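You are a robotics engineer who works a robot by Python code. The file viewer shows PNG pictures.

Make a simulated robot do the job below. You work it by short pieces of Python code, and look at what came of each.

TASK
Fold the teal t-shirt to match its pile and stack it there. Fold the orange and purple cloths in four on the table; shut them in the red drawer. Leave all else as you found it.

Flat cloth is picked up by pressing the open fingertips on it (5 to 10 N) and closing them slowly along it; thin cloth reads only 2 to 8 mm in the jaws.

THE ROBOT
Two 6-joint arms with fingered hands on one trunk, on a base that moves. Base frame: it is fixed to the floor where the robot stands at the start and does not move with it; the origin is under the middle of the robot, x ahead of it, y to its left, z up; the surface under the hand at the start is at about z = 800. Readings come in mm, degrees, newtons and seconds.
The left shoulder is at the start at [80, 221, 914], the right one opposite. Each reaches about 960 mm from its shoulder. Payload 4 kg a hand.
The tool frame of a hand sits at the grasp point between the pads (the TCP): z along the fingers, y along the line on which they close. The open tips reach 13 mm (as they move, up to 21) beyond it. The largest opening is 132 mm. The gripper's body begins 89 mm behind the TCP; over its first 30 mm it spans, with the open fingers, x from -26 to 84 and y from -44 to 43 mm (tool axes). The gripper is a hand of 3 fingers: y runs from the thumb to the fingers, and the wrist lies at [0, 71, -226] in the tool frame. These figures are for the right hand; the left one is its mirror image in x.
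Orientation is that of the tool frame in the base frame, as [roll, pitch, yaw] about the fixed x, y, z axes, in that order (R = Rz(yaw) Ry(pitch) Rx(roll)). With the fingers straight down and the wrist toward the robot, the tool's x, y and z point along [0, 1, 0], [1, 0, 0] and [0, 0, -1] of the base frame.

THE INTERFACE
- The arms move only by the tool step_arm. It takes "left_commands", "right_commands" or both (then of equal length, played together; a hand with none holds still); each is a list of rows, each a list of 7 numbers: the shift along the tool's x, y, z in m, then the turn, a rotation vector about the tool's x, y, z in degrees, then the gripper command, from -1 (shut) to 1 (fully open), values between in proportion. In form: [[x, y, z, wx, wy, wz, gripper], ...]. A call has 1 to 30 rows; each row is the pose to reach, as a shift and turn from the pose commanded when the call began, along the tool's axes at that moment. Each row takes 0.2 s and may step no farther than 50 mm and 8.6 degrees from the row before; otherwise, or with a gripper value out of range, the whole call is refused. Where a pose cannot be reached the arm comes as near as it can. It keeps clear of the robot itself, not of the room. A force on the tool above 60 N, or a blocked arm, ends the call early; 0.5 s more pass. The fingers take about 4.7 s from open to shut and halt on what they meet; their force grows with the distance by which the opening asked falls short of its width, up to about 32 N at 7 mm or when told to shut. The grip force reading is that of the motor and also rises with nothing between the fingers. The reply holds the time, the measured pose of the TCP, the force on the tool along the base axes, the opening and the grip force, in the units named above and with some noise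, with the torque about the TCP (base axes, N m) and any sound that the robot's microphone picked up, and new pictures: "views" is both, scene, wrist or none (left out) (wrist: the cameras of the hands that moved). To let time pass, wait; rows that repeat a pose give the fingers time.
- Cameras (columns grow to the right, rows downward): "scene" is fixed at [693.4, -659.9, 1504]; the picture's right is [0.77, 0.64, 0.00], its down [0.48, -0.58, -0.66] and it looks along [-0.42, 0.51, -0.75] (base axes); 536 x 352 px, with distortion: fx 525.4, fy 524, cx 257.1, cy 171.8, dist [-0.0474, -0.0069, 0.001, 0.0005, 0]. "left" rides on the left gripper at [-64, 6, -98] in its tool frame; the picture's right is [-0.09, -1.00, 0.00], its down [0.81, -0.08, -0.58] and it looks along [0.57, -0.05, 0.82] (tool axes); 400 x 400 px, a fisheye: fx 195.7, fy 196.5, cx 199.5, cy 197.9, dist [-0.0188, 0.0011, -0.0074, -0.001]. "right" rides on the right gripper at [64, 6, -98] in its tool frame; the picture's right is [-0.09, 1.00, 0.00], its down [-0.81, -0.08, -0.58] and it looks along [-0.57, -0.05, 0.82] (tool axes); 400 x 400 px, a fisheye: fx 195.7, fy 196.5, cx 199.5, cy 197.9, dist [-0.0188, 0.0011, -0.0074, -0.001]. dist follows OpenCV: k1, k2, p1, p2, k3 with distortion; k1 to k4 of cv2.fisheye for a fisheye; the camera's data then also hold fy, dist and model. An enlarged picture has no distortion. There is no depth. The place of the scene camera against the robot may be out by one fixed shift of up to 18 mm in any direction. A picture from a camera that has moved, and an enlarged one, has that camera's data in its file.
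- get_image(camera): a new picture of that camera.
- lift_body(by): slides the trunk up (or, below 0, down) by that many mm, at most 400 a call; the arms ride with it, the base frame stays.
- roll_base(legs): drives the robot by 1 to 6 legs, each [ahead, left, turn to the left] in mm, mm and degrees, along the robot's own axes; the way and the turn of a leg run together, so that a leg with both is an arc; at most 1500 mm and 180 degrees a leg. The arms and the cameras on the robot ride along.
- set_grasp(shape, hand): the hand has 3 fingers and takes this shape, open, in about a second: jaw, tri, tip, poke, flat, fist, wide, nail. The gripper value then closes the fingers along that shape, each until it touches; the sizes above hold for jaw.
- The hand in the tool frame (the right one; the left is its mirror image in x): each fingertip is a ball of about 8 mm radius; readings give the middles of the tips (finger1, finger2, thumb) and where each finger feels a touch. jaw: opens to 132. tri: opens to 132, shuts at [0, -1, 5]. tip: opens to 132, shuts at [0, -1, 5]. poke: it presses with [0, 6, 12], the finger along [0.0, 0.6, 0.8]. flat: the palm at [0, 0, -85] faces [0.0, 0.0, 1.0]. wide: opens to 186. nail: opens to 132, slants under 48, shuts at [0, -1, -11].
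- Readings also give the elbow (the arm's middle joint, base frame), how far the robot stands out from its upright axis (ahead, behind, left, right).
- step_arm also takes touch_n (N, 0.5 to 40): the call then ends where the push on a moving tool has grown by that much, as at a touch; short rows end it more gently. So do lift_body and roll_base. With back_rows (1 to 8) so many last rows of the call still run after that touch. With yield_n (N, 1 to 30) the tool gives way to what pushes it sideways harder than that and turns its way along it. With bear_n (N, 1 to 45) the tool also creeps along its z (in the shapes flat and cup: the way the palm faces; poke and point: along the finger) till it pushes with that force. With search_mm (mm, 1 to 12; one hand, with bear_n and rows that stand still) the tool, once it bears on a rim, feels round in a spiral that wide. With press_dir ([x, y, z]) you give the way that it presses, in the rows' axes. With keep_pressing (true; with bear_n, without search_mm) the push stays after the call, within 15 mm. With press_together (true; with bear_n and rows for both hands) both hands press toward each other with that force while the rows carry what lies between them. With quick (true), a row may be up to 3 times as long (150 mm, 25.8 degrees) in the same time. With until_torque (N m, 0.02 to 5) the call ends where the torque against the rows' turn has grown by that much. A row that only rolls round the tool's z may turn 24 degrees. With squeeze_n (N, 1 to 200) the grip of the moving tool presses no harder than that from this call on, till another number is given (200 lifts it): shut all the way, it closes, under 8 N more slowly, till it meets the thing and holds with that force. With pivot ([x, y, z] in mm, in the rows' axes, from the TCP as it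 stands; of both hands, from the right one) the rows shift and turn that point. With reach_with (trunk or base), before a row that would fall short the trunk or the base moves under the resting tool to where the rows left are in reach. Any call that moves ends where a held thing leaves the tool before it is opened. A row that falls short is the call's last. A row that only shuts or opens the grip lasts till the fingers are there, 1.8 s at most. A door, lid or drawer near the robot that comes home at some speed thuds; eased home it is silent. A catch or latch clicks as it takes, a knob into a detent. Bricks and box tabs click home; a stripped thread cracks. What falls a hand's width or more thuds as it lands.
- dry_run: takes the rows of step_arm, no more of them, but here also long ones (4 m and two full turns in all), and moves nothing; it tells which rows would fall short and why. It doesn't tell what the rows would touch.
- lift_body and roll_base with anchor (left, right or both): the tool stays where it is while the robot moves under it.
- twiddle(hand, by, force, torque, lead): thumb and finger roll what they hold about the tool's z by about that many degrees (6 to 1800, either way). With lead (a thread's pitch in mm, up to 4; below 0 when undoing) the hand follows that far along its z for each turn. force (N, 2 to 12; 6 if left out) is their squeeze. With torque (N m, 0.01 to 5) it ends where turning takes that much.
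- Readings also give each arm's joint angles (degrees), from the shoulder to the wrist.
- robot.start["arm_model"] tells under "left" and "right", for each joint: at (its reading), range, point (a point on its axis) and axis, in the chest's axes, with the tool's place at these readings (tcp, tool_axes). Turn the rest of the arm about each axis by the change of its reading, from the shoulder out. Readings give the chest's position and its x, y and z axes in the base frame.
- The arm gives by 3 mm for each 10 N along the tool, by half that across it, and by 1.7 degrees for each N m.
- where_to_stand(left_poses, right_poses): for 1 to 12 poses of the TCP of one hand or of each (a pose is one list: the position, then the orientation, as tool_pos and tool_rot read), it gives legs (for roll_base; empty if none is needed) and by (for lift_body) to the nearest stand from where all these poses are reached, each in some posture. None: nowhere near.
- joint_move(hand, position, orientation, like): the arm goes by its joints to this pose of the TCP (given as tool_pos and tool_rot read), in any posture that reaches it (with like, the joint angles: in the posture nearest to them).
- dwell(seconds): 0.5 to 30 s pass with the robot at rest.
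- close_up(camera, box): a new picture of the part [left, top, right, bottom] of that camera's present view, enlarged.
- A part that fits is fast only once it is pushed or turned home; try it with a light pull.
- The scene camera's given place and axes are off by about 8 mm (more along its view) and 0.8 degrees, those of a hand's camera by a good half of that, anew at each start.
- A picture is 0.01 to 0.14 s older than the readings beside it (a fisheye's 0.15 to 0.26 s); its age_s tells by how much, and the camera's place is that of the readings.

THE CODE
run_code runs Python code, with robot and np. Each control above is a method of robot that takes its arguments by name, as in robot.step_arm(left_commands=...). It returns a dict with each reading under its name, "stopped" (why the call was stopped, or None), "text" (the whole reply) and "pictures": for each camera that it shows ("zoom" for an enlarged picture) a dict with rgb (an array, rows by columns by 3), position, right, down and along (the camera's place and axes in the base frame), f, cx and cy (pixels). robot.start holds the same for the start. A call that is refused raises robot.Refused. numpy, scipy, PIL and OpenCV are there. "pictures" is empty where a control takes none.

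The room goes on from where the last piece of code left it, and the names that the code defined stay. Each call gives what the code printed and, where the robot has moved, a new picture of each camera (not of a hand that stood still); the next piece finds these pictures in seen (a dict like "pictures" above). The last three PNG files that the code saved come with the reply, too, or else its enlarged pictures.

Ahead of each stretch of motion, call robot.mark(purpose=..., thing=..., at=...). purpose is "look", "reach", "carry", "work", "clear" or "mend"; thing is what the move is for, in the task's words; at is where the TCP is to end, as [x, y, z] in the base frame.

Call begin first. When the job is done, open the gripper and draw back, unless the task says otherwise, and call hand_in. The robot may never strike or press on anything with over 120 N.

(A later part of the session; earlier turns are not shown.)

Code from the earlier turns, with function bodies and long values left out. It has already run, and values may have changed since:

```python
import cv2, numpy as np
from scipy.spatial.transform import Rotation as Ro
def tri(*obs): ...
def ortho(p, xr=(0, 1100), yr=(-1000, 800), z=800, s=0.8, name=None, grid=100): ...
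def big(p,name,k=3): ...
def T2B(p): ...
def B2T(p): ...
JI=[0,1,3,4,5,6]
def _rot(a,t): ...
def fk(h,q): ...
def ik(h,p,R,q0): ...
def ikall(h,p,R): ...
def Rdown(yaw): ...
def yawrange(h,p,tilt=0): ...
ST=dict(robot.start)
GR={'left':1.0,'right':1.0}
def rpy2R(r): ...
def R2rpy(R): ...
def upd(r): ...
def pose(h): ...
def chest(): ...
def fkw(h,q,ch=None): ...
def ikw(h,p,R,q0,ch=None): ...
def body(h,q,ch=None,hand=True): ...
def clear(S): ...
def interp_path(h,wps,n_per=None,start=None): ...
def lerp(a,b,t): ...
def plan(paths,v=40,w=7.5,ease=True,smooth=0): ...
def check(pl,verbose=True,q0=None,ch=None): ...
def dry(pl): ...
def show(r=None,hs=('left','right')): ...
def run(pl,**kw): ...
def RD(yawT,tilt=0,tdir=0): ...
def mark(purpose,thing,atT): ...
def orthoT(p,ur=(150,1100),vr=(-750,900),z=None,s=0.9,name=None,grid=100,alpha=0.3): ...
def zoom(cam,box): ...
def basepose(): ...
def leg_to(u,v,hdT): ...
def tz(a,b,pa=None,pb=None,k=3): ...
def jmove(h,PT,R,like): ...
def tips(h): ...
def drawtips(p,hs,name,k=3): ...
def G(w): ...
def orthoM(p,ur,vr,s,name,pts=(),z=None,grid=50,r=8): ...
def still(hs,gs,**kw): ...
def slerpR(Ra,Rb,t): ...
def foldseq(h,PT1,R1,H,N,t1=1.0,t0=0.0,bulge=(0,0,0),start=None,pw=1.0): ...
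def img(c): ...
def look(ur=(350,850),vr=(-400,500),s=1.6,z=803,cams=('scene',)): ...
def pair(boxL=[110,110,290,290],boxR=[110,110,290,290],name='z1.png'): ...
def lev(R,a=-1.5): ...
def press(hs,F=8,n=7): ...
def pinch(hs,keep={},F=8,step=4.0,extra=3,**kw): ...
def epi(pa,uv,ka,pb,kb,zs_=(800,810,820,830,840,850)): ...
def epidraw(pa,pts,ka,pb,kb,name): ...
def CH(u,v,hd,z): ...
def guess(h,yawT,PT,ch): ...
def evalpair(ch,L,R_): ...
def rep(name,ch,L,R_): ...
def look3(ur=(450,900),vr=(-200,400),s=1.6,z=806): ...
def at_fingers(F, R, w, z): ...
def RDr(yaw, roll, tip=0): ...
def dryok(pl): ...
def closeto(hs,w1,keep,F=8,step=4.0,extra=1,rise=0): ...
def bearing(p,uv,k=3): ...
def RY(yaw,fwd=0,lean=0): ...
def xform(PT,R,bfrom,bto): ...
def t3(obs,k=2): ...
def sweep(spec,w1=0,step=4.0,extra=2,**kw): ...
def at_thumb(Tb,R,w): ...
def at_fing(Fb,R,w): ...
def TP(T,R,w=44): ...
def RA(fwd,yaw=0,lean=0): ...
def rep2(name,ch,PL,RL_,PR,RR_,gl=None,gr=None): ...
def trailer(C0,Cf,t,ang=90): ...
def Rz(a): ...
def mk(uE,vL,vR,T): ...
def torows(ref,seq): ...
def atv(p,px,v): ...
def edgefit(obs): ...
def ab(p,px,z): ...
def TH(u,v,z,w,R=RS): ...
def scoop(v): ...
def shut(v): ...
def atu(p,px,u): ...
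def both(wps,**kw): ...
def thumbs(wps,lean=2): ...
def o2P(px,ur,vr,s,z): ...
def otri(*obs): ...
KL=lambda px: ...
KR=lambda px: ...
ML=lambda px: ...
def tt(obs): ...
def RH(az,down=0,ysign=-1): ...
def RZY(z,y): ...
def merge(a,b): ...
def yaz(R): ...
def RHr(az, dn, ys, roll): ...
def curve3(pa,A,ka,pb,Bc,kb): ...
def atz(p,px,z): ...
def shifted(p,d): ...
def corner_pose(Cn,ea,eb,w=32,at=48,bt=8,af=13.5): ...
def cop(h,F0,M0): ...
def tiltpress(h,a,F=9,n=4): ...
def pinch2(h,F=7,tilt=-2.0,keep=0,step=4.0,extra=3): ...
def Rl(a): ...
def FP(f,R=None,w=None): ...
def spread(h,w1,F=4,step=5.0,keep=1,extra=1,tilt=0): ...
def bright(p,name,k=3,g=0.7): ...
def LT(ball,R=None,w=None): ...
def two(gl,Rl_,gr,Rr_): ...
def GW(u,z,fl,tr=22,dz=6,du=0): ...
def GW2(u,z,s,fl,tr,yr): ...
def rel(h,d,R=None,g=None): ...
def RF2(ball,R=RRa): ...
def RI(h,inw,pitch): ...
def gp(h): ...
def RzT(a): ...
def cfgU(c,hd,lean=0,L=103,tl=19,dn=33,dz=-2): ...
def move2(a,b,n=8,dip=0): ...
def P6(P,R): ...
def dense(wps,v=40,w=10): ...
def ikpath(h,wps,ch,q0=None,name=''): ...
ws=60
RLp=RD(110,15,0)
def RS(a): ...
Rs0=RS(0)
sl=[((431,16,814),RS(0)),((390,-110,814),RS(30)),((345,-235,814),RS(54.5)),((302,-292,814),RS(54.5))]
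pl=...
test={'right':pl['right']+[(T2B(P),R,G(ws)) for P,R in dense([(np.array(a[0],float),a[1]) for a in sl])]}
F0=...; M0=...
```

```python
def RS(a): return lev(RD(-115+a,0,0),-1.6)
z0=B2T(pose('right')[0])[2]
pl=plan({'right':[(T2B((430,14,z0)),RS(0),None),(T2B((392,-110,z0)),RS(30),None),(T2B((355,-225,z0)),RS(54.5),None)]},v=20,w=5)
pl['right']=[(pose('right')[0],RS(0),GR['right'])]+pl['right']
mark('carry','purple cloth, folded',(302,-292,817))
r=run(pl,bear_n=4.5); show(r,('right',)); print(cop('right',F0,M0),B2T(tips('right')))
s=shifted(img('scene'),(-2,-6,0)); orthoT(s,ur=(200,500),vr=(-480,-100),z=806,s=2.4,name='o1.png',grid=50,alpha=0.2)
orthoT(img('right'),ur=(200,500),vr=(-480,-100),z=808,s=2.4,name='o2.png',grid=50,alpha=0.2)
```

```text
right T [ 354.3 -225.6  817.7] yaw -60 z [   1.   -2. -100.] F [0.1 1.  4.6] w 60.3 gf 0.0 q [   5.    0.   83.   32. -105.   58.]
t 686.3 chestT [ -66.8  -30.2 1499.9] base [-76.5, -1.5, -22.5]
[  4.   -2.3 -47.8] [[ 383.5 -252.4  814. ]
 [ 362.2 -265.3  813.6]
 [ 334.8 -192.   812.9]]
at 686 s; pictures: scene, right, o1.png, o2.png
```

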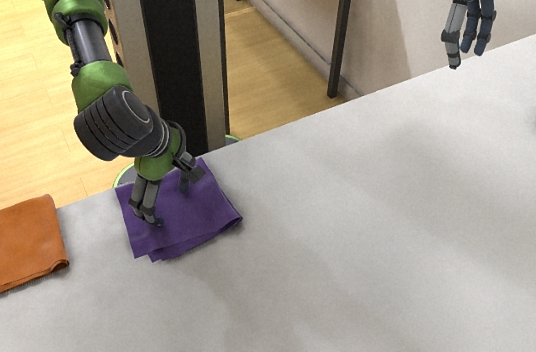

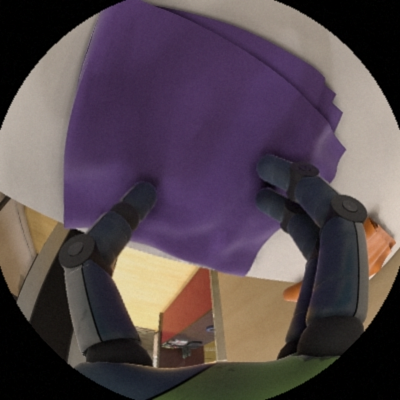

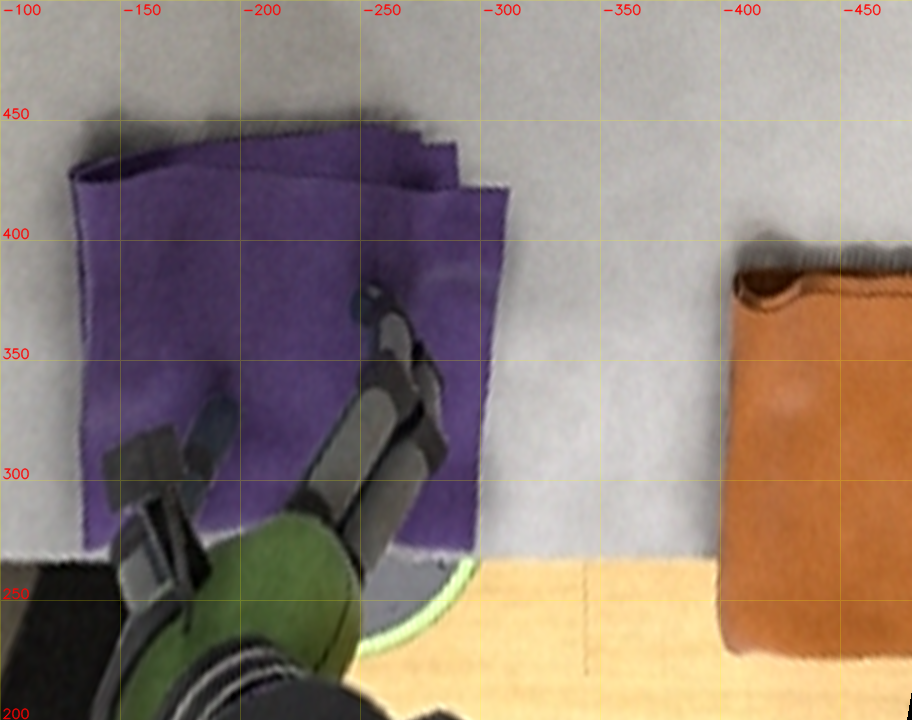

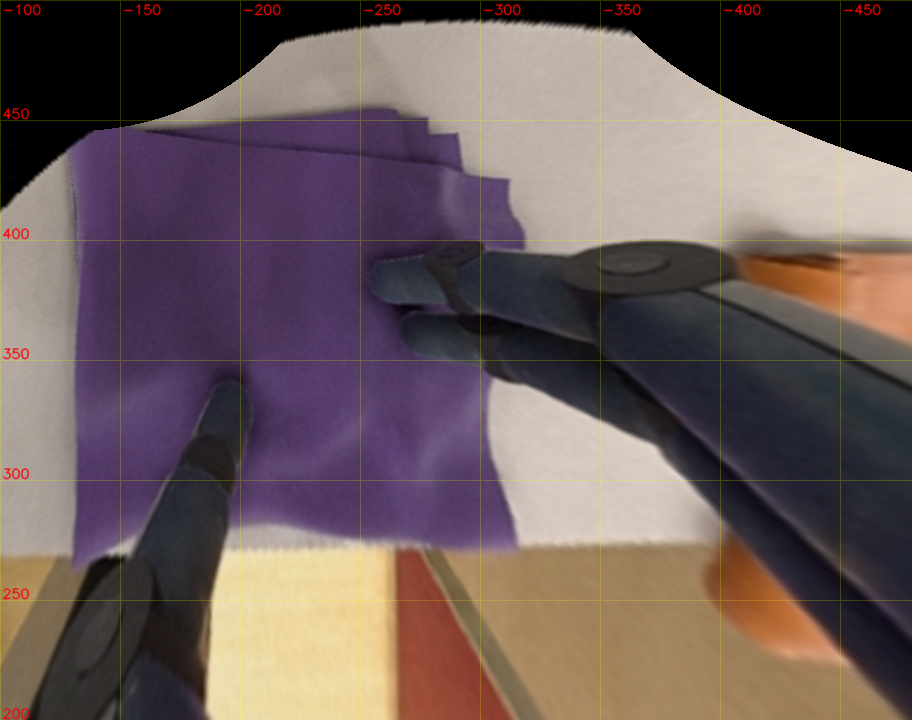

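```python
p,R=pose('right'); R2=lev(R,0.6)
pl=plan({'right':[(p+T2B((-20,-45,0)),R2,None),(p+T2B((-53,-76,0)),R2,None)]},v=16,smooth=1)
r=run(pl,bear_n=4.5); show(r,('right',))
mark('clear','purple cloth, folded',(270,-320,930))
p,R=pose('right')
pl=plan({'right':[(p+T2B((0,0,14)),None,None),(p+T2B((-8,-5,60)),None,None),(T2B((255,-320,930)),RD(-45,15,0),G(50))]},v=26,w=7,smooth=0)
check(pl)
if dryok(pl):
    r=run(pl); show(r,('right',))
s=shifted(img('scene'),(-2,-6,0)); orthoT(s,ur=(200,500),vr=(-580,-150),z=806,s=2.4,name='o1.png',grid=50,alpha=0.2)
bright(img('right'),'r.png',2,0.7)
```

```text
right T [ 301.5 -301.5  817.4] yaw -60 z [   1.   -1. -100.] F [1.2 0.6 4.3] w 60.1 gf 0.0 q [  19.   -5.   88.   27. -112.   45.]
t 688.5 chestT [ -67.2  -30.4 1500. ] base [-76.5, -1.5, -22.5]
right rows 7 ikerr 27.0 jump 9 clear {'table': 103, 'wallL': 956, 'wallR': 240, 'wallB': 660} 
   qmin [  19.  -23.   90.   20. -115.   23.] qmax [  25.   -5.  121.   28. -114.   50.] end [  25.  -23.  121.   20. -115.   23.]
right hand would fall short: row 2, 3, 4, 5, 6, 7 (row 2: joint 5 at its end (1 is at the shoulder); short by 10.0 mm and 0.0 degrees; no clear posture reaches the last pose from here; it does with the base 0.0 mm ahead and -100.0 to the left; it does with the tool turned by [-13.0, 6.0, -4.0] degrees about the base axes; with reach_with the robot looks for a place from which the rows are in reach)
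right fingertips at the last pose, as now bent (base frame): [[135.0, -425.0, 933.0], [113.0, -434.0, 928.0], [97.0, -359.0, 917.0]]
at 689 s; pictures: scene, right, o1.png, r.png
```

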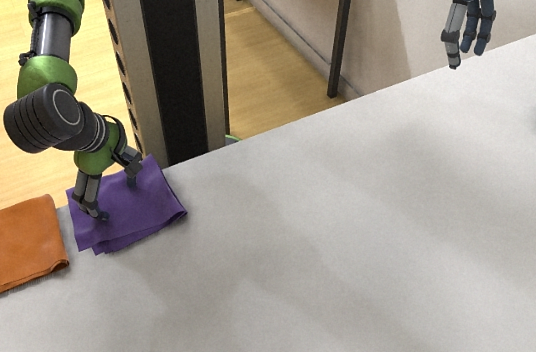

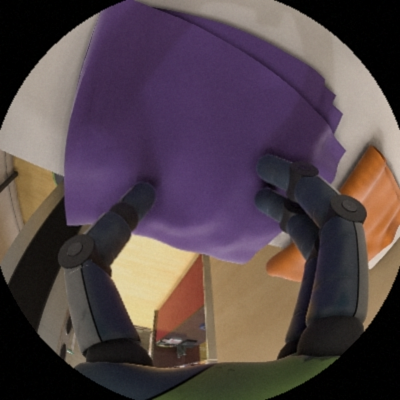

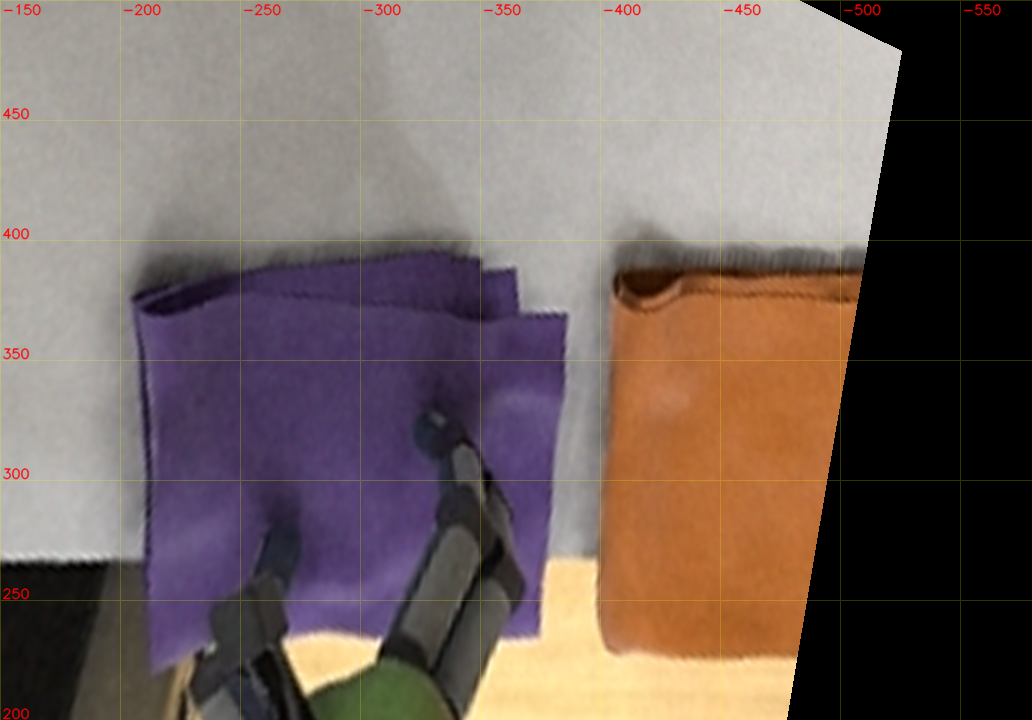

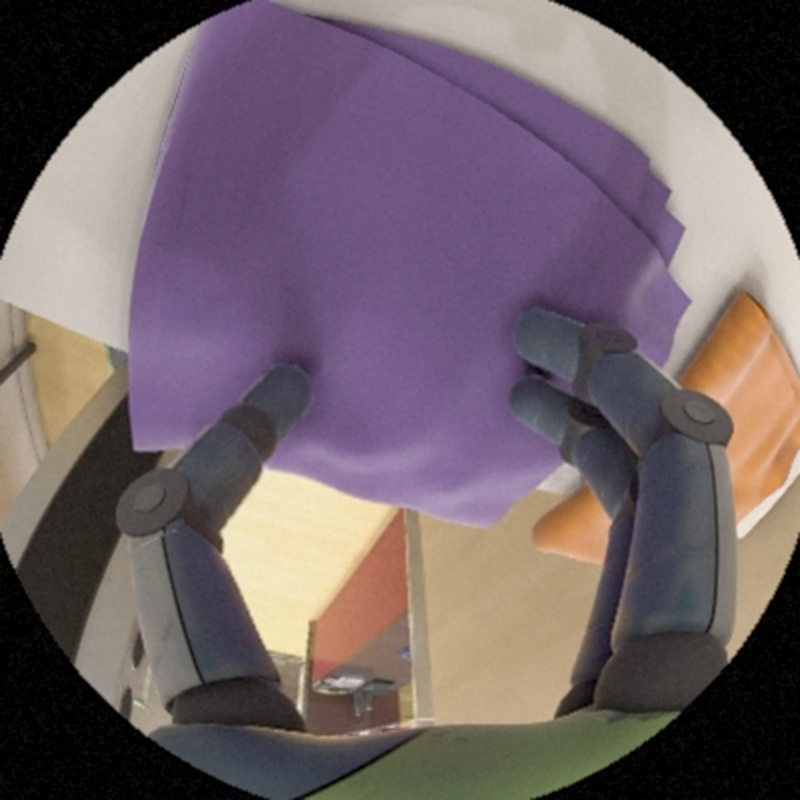

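```python
qR=np.array(ST['right_joint angles'])
for nm,P,R in (('a',(285,-310,880),RD(-60,30,0)),('b',(275,-320,880),RD(-45,40,0)),('c',(270,-320,880),RD(-20,50,0)),('d',(270,-320,880),RA(58))):
    out=[]
    for t in (0,.33,.67,1):
        q,e=ikw('right',T2B(P),R,qR,CH(-67+42*t,-30+65*t,-70*t,1500)); out.append((round(e),q[JI].round()))
    q,e=ikw('right',T2B(P),R,q,CH(-25,35,-70,1385)); out.append((round(e),q[JI].round()))
    print(nm,*out)
    pl=plan({'right':[rel('right',(0,0,9),RD(-62,5,0)),rel('right',(-4,-2,35),RD(-60,18,0)),(T2B(P),R,G(46))]},v=20,w=7)
    print(dryok(pl))
```

```text
a (0, array([  32.,  -23.,  112.,   32., -101.,   21.])) (0, array([  2., -12., 103.,  34., -99.,  28.])) (0, array([ -20.,    2.,   89.,   34., -100.,   27.])) (0, array([-38.,  17.,  70.,  32., -99.,  20.])) (0, array([ -38.,   17.,   89.,   36., -115.,   31.]))
True
b (0, array([ 37., -28., 113.,  27., -95.,  -2.])) (0, array([  5., -17., 105.,  28., -94.,   7.])) (0, array([-18.,  -3.,  93.,  28., -95.,   7.])) (0, array([-36.,  12.,  75.,  27., -95.,   1.])) (0, array([ -36.,   12.,   94.,   30., -112.,   11.]))
right hand would fall short: row 7, 8 (row 7: the arm would meet the robot's body; short by 12.0 mm and 8.0 degrees; no clear posture reaches the last pose from here; it does with the base 71.0 mm ahead and 71.0 to the left; it does with the tool turned by [12.0, 7.0, 7.0] degrees about the base axes; with reach_with the robot looks for a place from which the rows are in reach)
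right fingertips at the last pose, as now bent (base frame): [[148.0, -431.0, 897.0], [130.0, -441.0, 886.0], [122.0, -369.0, 857.0]]
False
c (0, array([ 36., -33., 114.,  17., -80., -25.])) (0, array([  3., -22., 108.,  17., -81., -14.])) (0, array([-19.,  -8.,  97.,  17., -84., -14.])) (0, array([-36.,   6.,  81.,  17., -85., -21.])) (0, array([ -36.,    6.,  100.,   18., -103.,  -15.]))
right hand would fall short: row 7, 8, 9, 10, 11, 12 (row 7: the arm would meet the robot's body; short by 3.0 mm and 4.0 degrees; no clear posture reaches the last pose from here; it does with the base 100.0 mm ahead and 0.0 to the left; it does with the tool turned by [21.0, 5.0, 21.0] degrees about the base axes; with reach_with the robot looks for a place from which the rows are in reach)
right fingertips at the last pose, as now bent (base frame): [[150.0, -413.0, 905.0], [136.0, -432.0, 899.0], [110.0, -380.0, 847.0]]
False
d (0, array([ 34., -37., 113.,  11., -61., -38.])) (0, array([ -0., -26., 108.,   8., -65., -25.])) (0, array([-21., -13.,  98.,   8., -69., -27.])) (0, array([-37.,   1.,  84.,  10., -70., -35.])) (0, array([-37.,   1., 104.,  10., -89., -31.]))
right hand would fall short: row 7, 8, 9, 10, 11, 12, 13, 14 (row 7: the arm would meet the robot's body; short by 4.0 mm and 6.0 degrees; no clear posture reaches the last pose from here; it does with the base 100.0 mm ahead and 0.0 to the left; it does with the tool turned by [-7.0, 3.0, -13.0] degrees about the base axes; with reach_with the robot looks for a place from which the rows are in reach)
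right fingertips at the last pose, as now bent (base frame): [[150.0, -399.0, 908.0], [141.0, -421.0, 908.0], [108.0, -393.0, 843.0]]
False
at 689 s; pictures: scene
```

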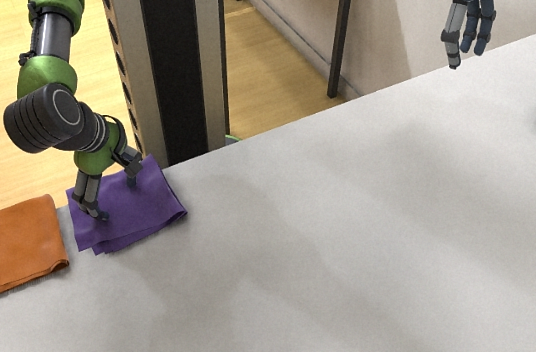

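```python
pl=plan({'right':[rel('right',(0,0,9),RD(-62,5,0)),rel('right',(-4,-2,35),RD(-60,18,0)),(T2B((285,-310,880)),RD(-60,30,0),G(46))]},v=20,w=7)
mark('clear','purple cloth, folded',(285,-310,880))
r=run(pl); show(r,('right',))
mark('reach','red drawer',(285,-310,880))
r=upd(robot.roll_base(legs=[leg_to(-25,35,-70)],anchor='right')); show(r); print(basepose())
bright(img('right'),'r.png',2,0.7); bright(img('left'),'l.png',2,0.7)
```

```text
right T [ 285.  -309.8  877.9] yaw -64 z [ 50.  -0. -87.] F [ 1.8 -0.1  1.7] w 46.0 gf 0.1 q [  32.  -24.  112.   32. -100.   21.]
t 690.3 chestT [ -67.2  -30.6 1499.9] base [-76.5, -1.5, -22.5]
left T [ 411.3 -365.2 1020.6] yaw 39 z [  8. -24. -97.] F [ 0.7  2.8 -0.2] w 43.8 gf 0.2 q [ 19.   2. 112.  45. -96.  98.]
right T [ 282.4 -313.4  877.9] yaw -64 z [ 50.  -1. -87.] F [ 1.2 -2.   0.9] w 46.4 gf 0.1 q [-38.  16.  71.  32. -99.  20.]
t 700.8 chestT [ -21.9   32.5 1499.9] base [-10.1, 41.8, -93.8]
(array([-25.6,  34.5]), -70.8)
at 701 s; pictures: scene, right, left, r.png, l.png
```

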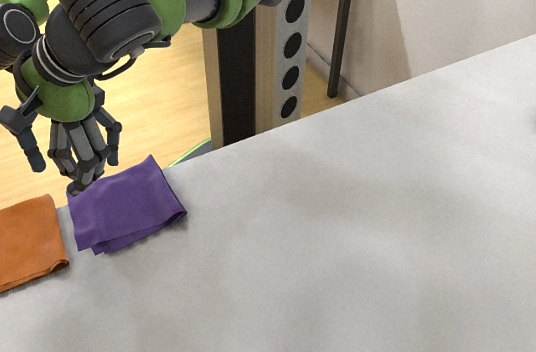

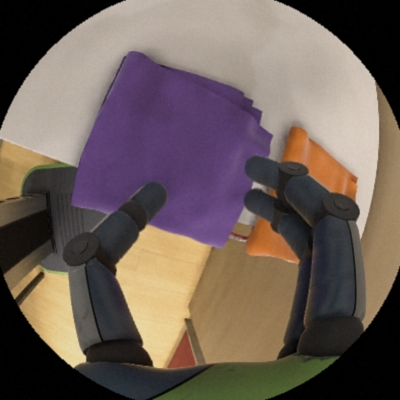

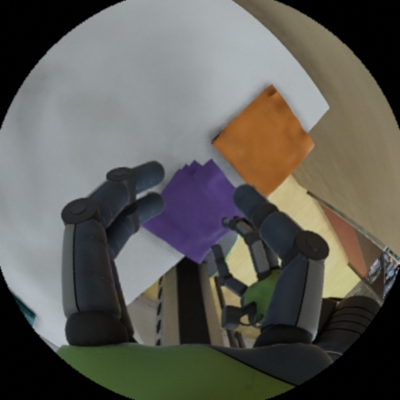

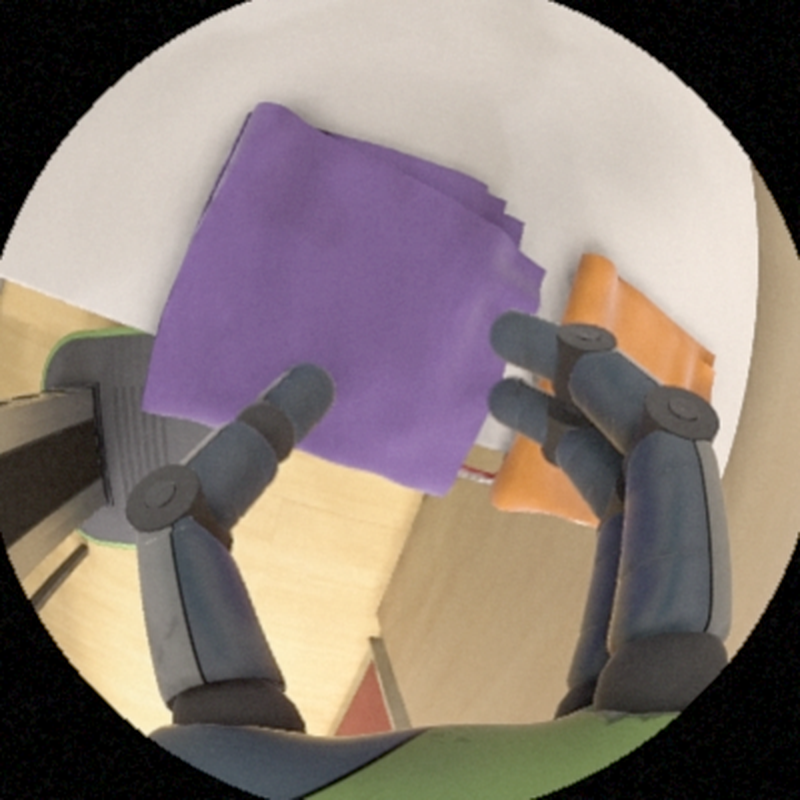

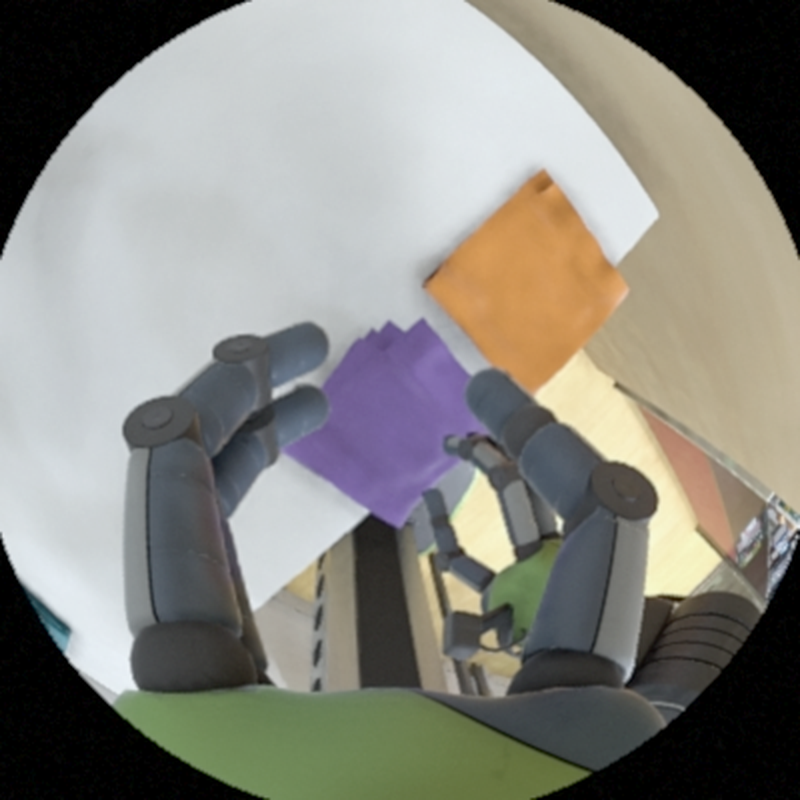

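```python
RLq=RD(62,22,-35)
pl=plan({'right':[(T2B((215,-350,885)),RD(-35,48,0),None),(T2B((145,-402,862)),RA(74),G(44))],
         'left':[(T2B((480,-280,1090)),slerpR(pose('left')[1],RLq,0.55),None),(T2B((530,-190,1130)),RLq,None)]},v=26,w=7,smooth=1)
check(pl)
if dryok(pl):
    mark('reach','red drawer, handle',(145,-402,742))
    r=run(pl); r=upd(robot.lift_body(by=-120)); show(r)
    bright(img('right'),'r.png',2,0.7); big(img('scene'),'s.png',2)
```

```text
right rows 13 ikerr 0.0 jump 10 clear {'table': 142, 'wallL': 873, 'wallR': 197, 'wallB': 762} 
   qmin [-37.  -5.  72.  23. -99. -76.] qmax [ -9.  15.  86.  34. -61.  17.] end [ -9.  -5.  78.  34. -61. -76.]
left rows 13 ikerr 0.0 jump 3 clear {'table': 256, 'wallL': 733, 'wallR': 263, 'wallB': 478} 
   qmin [  21.   -1.  114.   45. -109.   99.] qmax [ 49.   2. 135.  48. -97. 103.] end [  49.   -1.  135.   48. -109.  103.]
   arm-arm 92
left T [ 529.6 -189.6 1010.8] yaw 61 z [ 31. -22. -93.] F [0.3 1.6 1.3] w 43.8 gf 0.2 q [  50.   -1.  135.   49. -110.  103.]
right T [ 144.  -402.3  742.4] yaw 0 z [ 96.  -1. -28.] F [ 2.5 -5.   1.8] w 44.9 gf 0.1 q [ -9.  -5.  79.  34. -61. -75.]
t 705.9 chestT [ -22.8   33.2 1380.1] base [-10.1, 41.8, -93.8]
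at 706 s; pictures: scene, right, left, r.png, s.png
```

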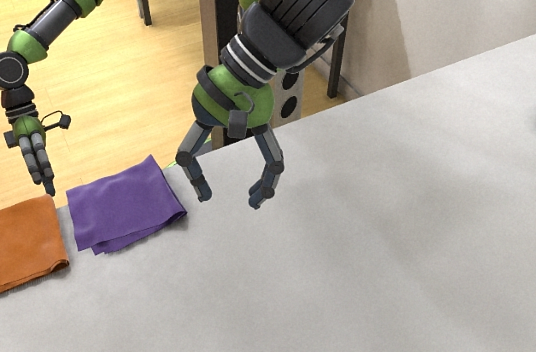

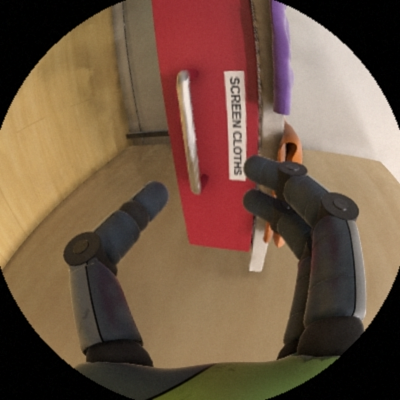

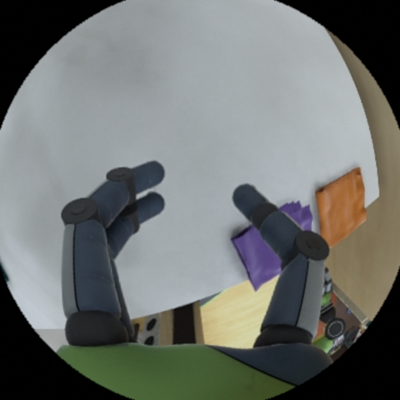

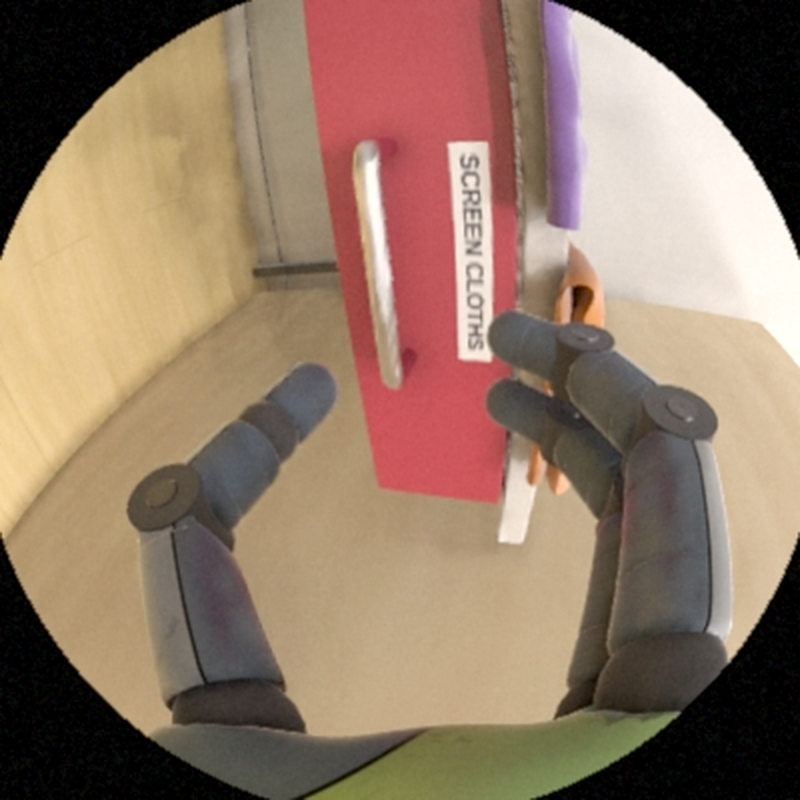

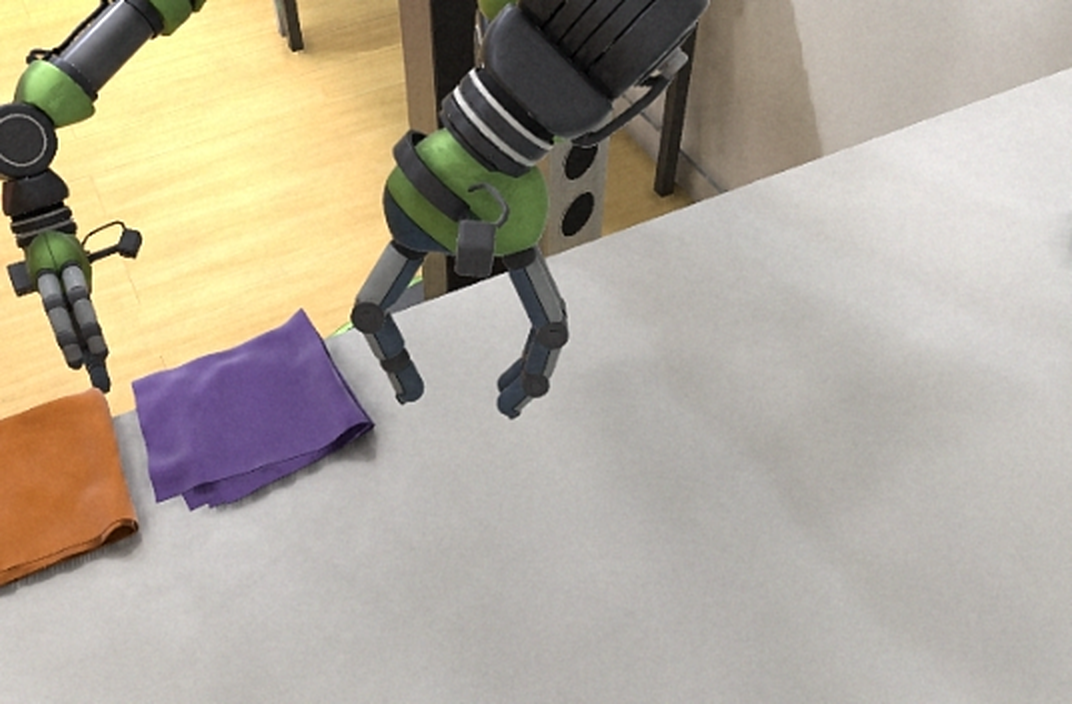

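```python
pr=img('right'); z3=zoom('right',[160,55,300,280]); bright(z3,'z3.png',2,0.8)
print('roots',[atu(pr,(a[0]/2,a[1]/2),262) for a in ((390,148),(408,358))])
for u in (220,226,232): print(u,[atu(pr,(a[0]/2,a[1]/2),u) for a in ((365,155),(378,260),(392,378))])
print('face corners',[atu(pr,(a[0]/2,a[1]/2),262) for a in ((380,488),(499,501),(306,20),(510,30))])
print('table corner',[atu(pr,(a[0]/2,a[1]/2),262) for a in ((499,543),(522,544))])
print('orange',[atu(pr,(a[0]/2,a[1]/2),228) for a in ((555,490),(530,480),(556,330),(585,290))])
print('purple',[atu(pr,(a[0]/2,a[1]/2),230) for a in ((548,225),(578,228),(548,100),(583,100),(545,10))])
```

```text
roots [array([ 262., -334.,  710.]), array([ 262., -466.,  708.])]
220 [array([ 220., -337.,  711.]), array([ 220., -387.,  711.]), array([ 220., -454.,  711.])]
226 [array([ 226., -337.,  709.]), array([ 226., -389.,  709.]), array([ 226., -458.,  709.])]
232 [array([ 232., -337.,  706.]), array([ 232., -391.,  707.]), array([ 232., -462.,  707.])]
face corners [array([ 262., -601.,  671.]), array([ 262., -595.,  776.]), array([ 262., -241.,  669.]), array([ 262., -268.,  778.])]
table corner [array([ 262., -659.,  782.]), array([ 262., -656.,  804.])]
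orange [array([ 228., -537.,  813.]), array([ 228., -529.,  794.]), array([ 228., -423.,  796.]), array([ 228., -400.,  808.])]
purple [array([ 230., -371.,  789.]), array([ 230., -372.,  803.]), array([ 230., -314.,  790.]), array([ 230., -312.,  806.]), array([ 230., -266.,  794.])]
at 706 s; pictures: z3.png
```

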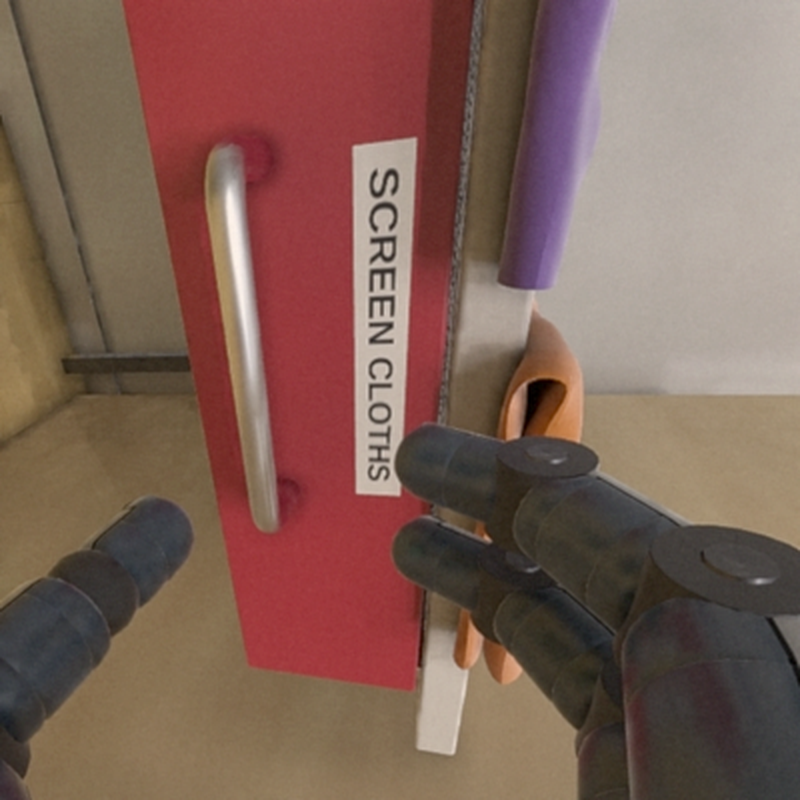

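```python
RHd=RA(76); Ph=np.array([233,-400,707.5])
pl=plan({'right':[(T2B((190,-400,718)),RHd,G(38)),(T2B(Ph),RHd,G(36))]},v=16,smooth=1); check(pl)
if dryok(pl):
    mark('reach','red drawer, handle',Ph)
    r=run(pl); show(r,('right',)); print(B2T(tips('right')))
    Fh0=np.array(ST['right_ft_force'])
    z3=zoom('right',[130,90,290,290]); bright(z3,'z3.png',2,0.8)
```

```text
right rows 8 ikerr 0.0 jump 3 clear {'table': 101, 'wallL': 878, 'wallR': 199, 'wallB': 898} 
   qmin [-20.  -4.  58.  35. -60. -75.] qmax [-10.   6.  77.  39. -47. -73.] end [-20.   6.  58.  39. -47. -73.]
right T [ 233.1 -400.5  707.4] yaw 1 z [ 97.   0. -24.] F [ 1.8 -4.5  1.9] w 36.3 gf 0.1 q [-20.   6.  58.  39. -47. -73.]
t 708.8 chestT [ -22.7   33.2 1380.2] base [-10.1, 41.8, -93.8]
[[ 243.9 -388.   731.4]
 [ 243.9 -411.9  731.8]
 [ 229.9 -400.   679.5]]
at 709 s; pictures: scene, right, z3.png
```

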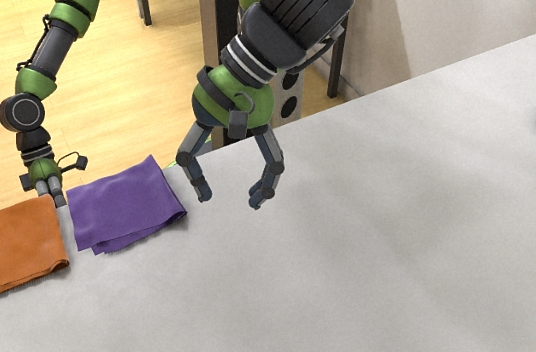

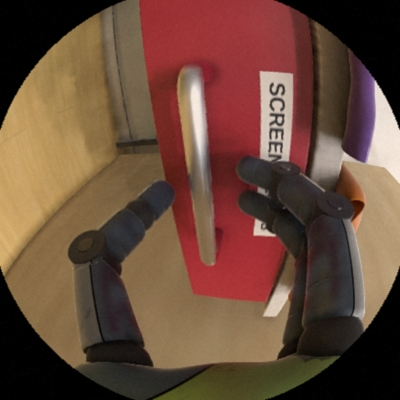

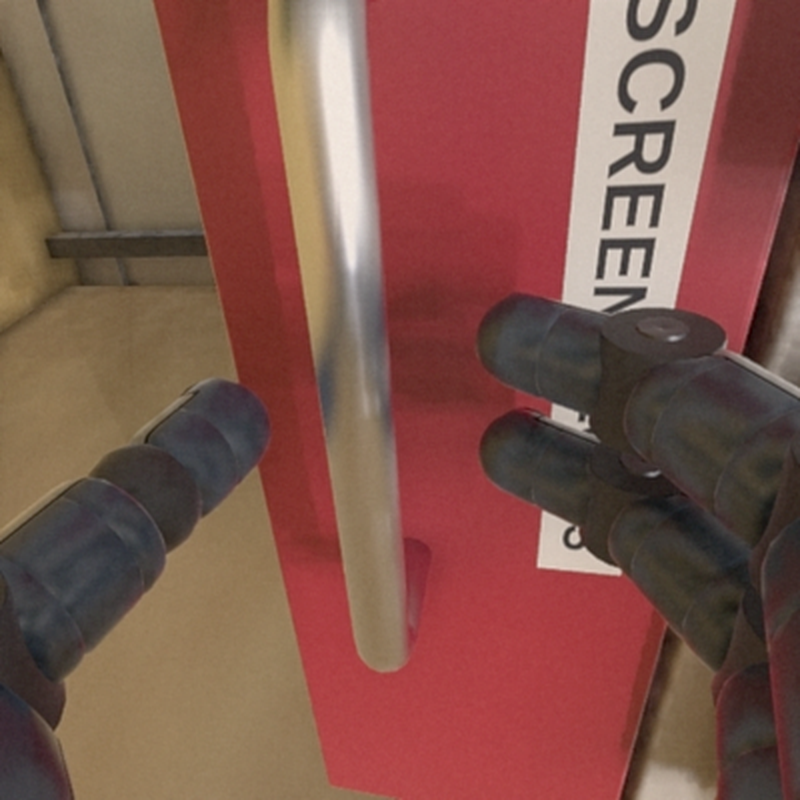

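```python
p2=img('right')
print('far end',tt([(pr,(392,380),2),(z3,(383,655),2)]),'near end',tt([(pr,(365,152),2),(p2,(188,74),1)]))
mark('work','red drawer, pull open',(183,-400,707))
p,R=pose('right')
r=run({'right':[(p,R,G(w)) for w in (30,24,18,12,6,0,0,0,0)]}); show(r,('right',)); print(B2T(np.array(ST['right_ft_force'])-Fh0))
p,R=pose('right')
seq=[(p+T2B((-d,0,0)),R,-1) for d in (2,5,9,14,20,28,36,44,50)]
r=run({'right':seq},yield_n=8); show(r,('right',)); print(B2T(np.array(ST['right_ft_force'])-Fh0)); print([l for l in r['text'].split('\n') if 'sound' in l or 'yield' in l or 'gave' in l])
bright(img('right'),'r.png',2,0.8)
```

```text
far end (array([ 223., -456.,  711.]), array([1., 1.])) near end (array([ 202., -336.,  717.]), array([0.3, 0.3]))
right T [ 234.4 -399.8  705.8] yaw 1 z [ 97.   0. -24.] F [ 5.6 -5.1  0.5] w 14.7 gf 31.8 q [-20.   6.  58.  39. -46. -73.]
t 711.6 chestT [ -21.7   32.5 1380.2] base [-10.1, 41.8, -93.8]
[ 3.9 -0.6 -1.4]
right T [ 188.6 -400.   705.9] yaw 1 z [ 97.   0. -24.] F [14.6 -3.2 -0.3] w 13.9 gf 31.8 q [-14.   2.  64.  40. -51. -78.]
t 713.9 chestT [ -20.8   32.7 1380.2] base [-10.1, 41.8, -93.8]
[12.8  1.2 -2.2]
[]
at 714 s; pictures: scene, right, r.png
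```

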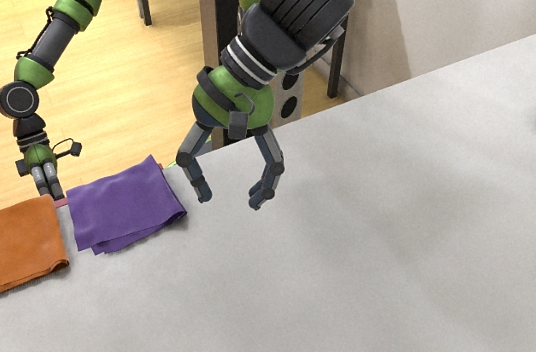

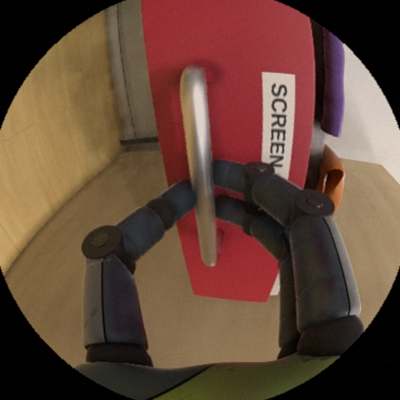

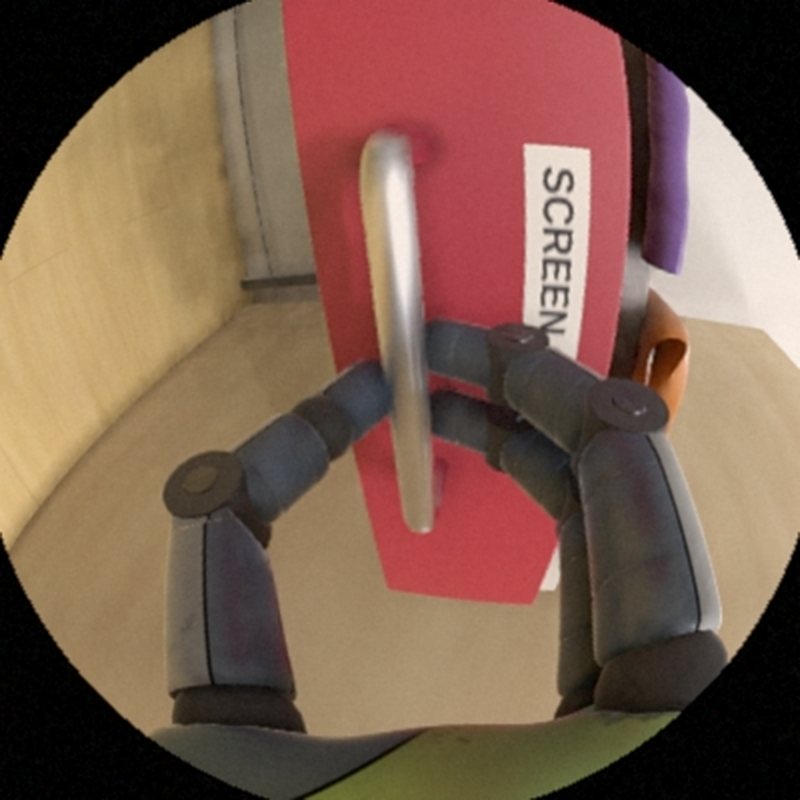

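```python
p,R=pose('right'); p=p+T2B((-4,0,0))
test={'right':[(p+T2B((-d,0,0)),R,-1) for d in np.linspace(10,260,26)]}; check(test)
if dryok(test):
    mark('work','red drawer, pull open',(-60,-400,706))
    seq=[(p+T2B((-d,0,0)),R,-1) for d in (6,16,30,46,62,78,94,108,120,130)]
    r=run({'right':seq},yield_n=8); show(r,('right',)); print(B2T(np.array(ST['right_ft_force'])-Fh0))
    if not r['stopped']:
        p,R=pose('right'); p=p+T2B((-4,0,0))
        seq=[(p+T2B((-d,0,0)),R,-1) for d in np.arange(5,116,5)]
        r=run({'right':seq},touch_n=12); show(r,('right',)); print(B2T(np.array(ST['right_ft_force'])-Fh0))
    big(img('scene'),'s.png',2); bright(img('right'),'r.png',2,0.8); bright(img('left'),'l.png',2,0.8)
```

```text
right rows 26 ikerr 0.0 jump 2 clear {'table': 160, 'wallL': 858, 'wallR': 199, 'wallB': 956} 
   qmin [ -12.   -7.   65.   36.  -79. -116.] qmax [ 34.   1.  73.  40. -52. -80.] end [  34.   -6.   71.   36.  -79. -116.]
right T [  53.8 -400.3  705.8] yaw 1 z [ 97.   0. -24.] F [14.5 -4.9  0.8] w 13.9 gf 31.5 q [  8.  -7.  72.  40. -64. -97.]
t 716.5 chestT [ -21.5   32.7 1380.2] base [-10.1, 41.7, -93.8]
[12.7 -0.5 -1.1]
right T [ -65.3 -400.5  705.7] yaw 1 z [ 97.   0. -24.] F [14.9 -6.6  0.9] w 13.6 gf 32.0 q [  32.   -6.   72.   36.  -78. -114.]
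t 721.7 chestT [ -21.8   32.5 1380.2] base [-10.1, 41.7, -93.8]
[13.1 -2.2 -1. ]
at 722 s; pictures: scene, right, s.png, r.png, l.png
```

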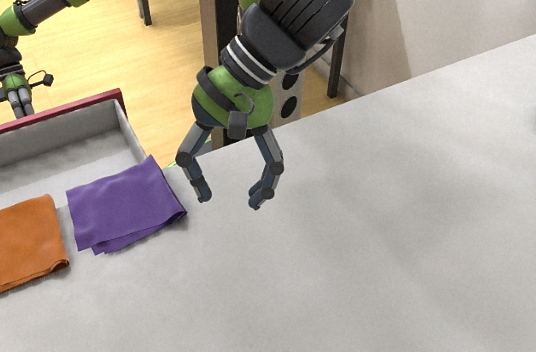

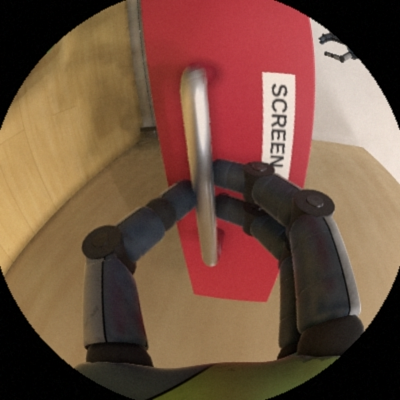

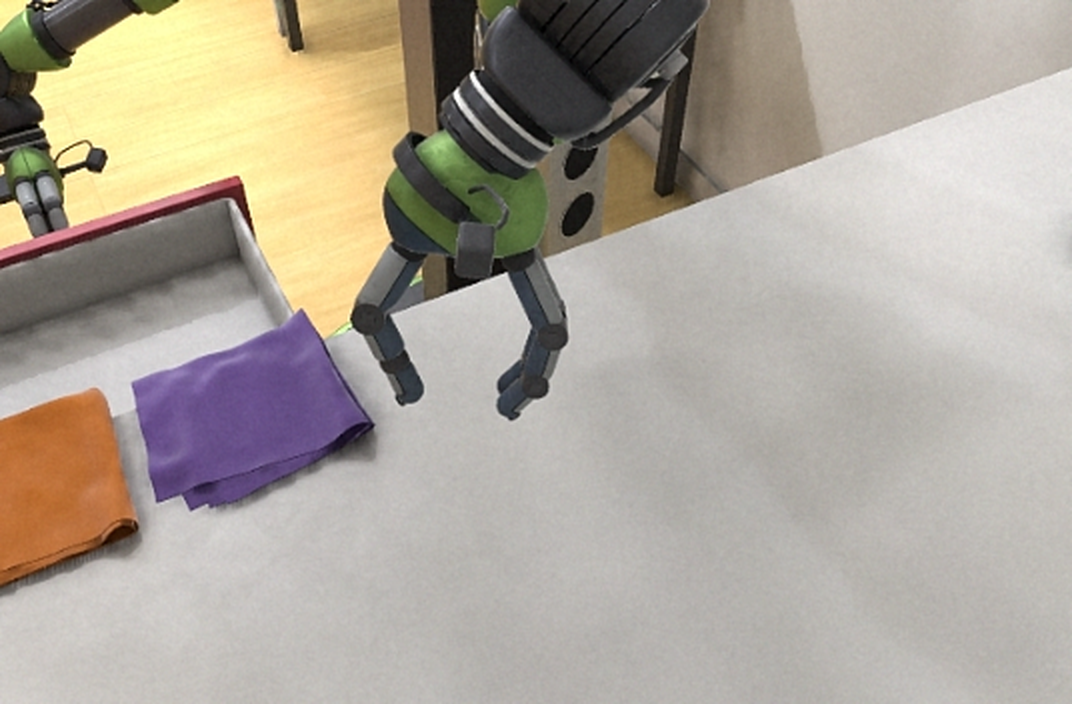

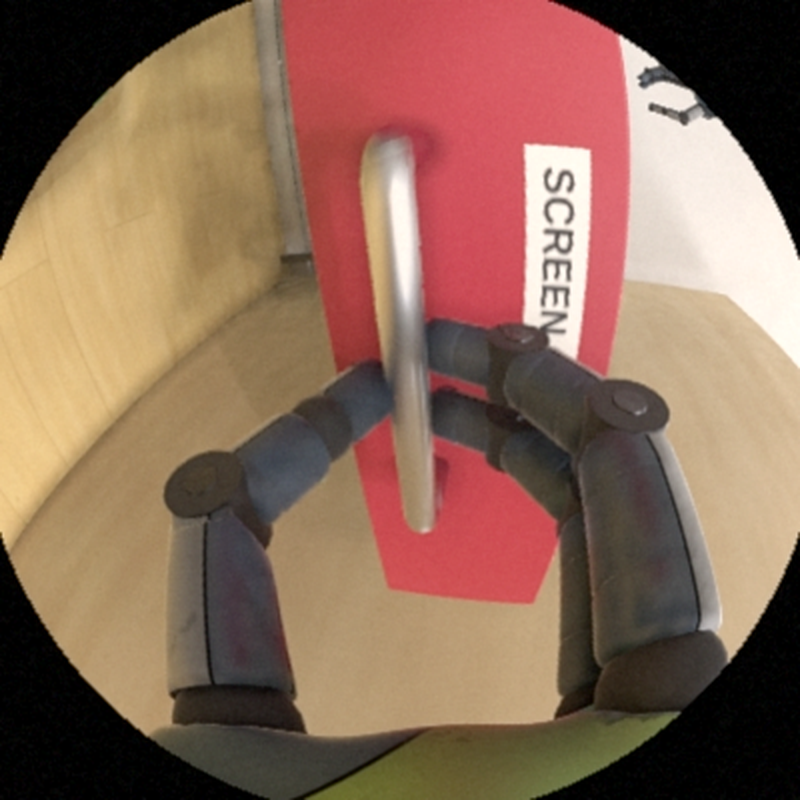

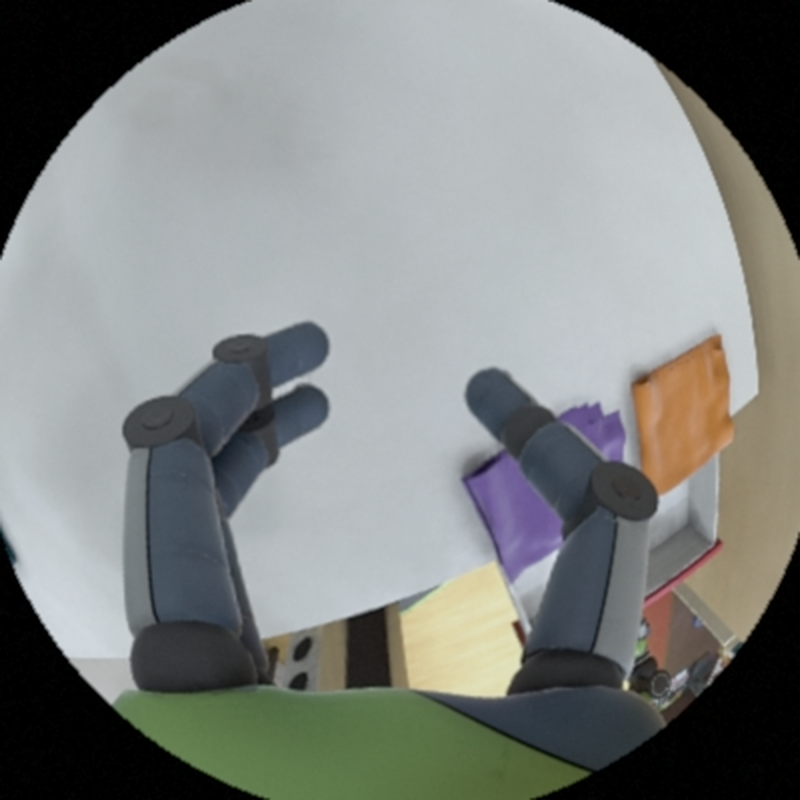

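```python
p,R=pose('right'); P=B2T(p)
seq=[(p+T2B((1,0,0)),R,G(w)) for w in (18,24,30,36,40,40)]
mark('clear','red drawer, handle',(-100,-400,712))
r=run({'right':seq})
pl=plan({'right':[(T2B((-100,-400,712)),R,None),(T2B((-105,-395,790)),R,None),(T2B((-70,-375,865)),RA(68),None),(T2B((60,-330,880)),RA(58),None),(T2B((130,-305,860)),RA(60),G(44))]},v=30,w=7,smooth=1)
check(pl)
for a in pl['right'][:9]: print(B2T(a[0]).round(),end=' ')
if dryok(pl):
    mark('reach','purple cloth, folded',(130,-305,860))
    r=run(pl); show(r,('right',))
    big(img('scene'),'s.png',2); bright(img('right'),'r.png',2,0.8)
    orthoT(img('right'),ur=(-60,450),vr=(-650,-150),z=678,s=1.8,name='o1.png',grid=50,alpha=0.2)
```

```text
right rows 15 ikerr 0.0 jump 9 clear {'table': 220, 'wallL': 765, 'wallR': 199, 'wallB': 988} 
   qmin [ -23.  -22.   73.   15.  -99. -116.] qmax [ 38.  -6. 123.  35. -80. -47.] end [-23. -18. 118.  15. -86. -47.]
[ -84. -400.  712.] [ -97. -399.  728.] [-103. -397.  754.] [-102. -394.  783.] [ -95. -389.  810.] [ -83. -383.  836.] [ -68. -375.  857.] [ -44. -366.  867.] [ -17. -357.  871.] right T [ 129.6 -304.7  860.8] yaw 0 z [ 86.  -0. -50.] F [ 1.9 -3.9  1.7] w 42.9 gf 0.0 q [-24. -19. 119.  14. -86. -46.]
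t 727.5 chestT [ -23.    33.8 1380.2] base [-10.1, 41.8, -93.8]
at 728 s; pictures: scene, right, s.png, r.png, o1.png
```

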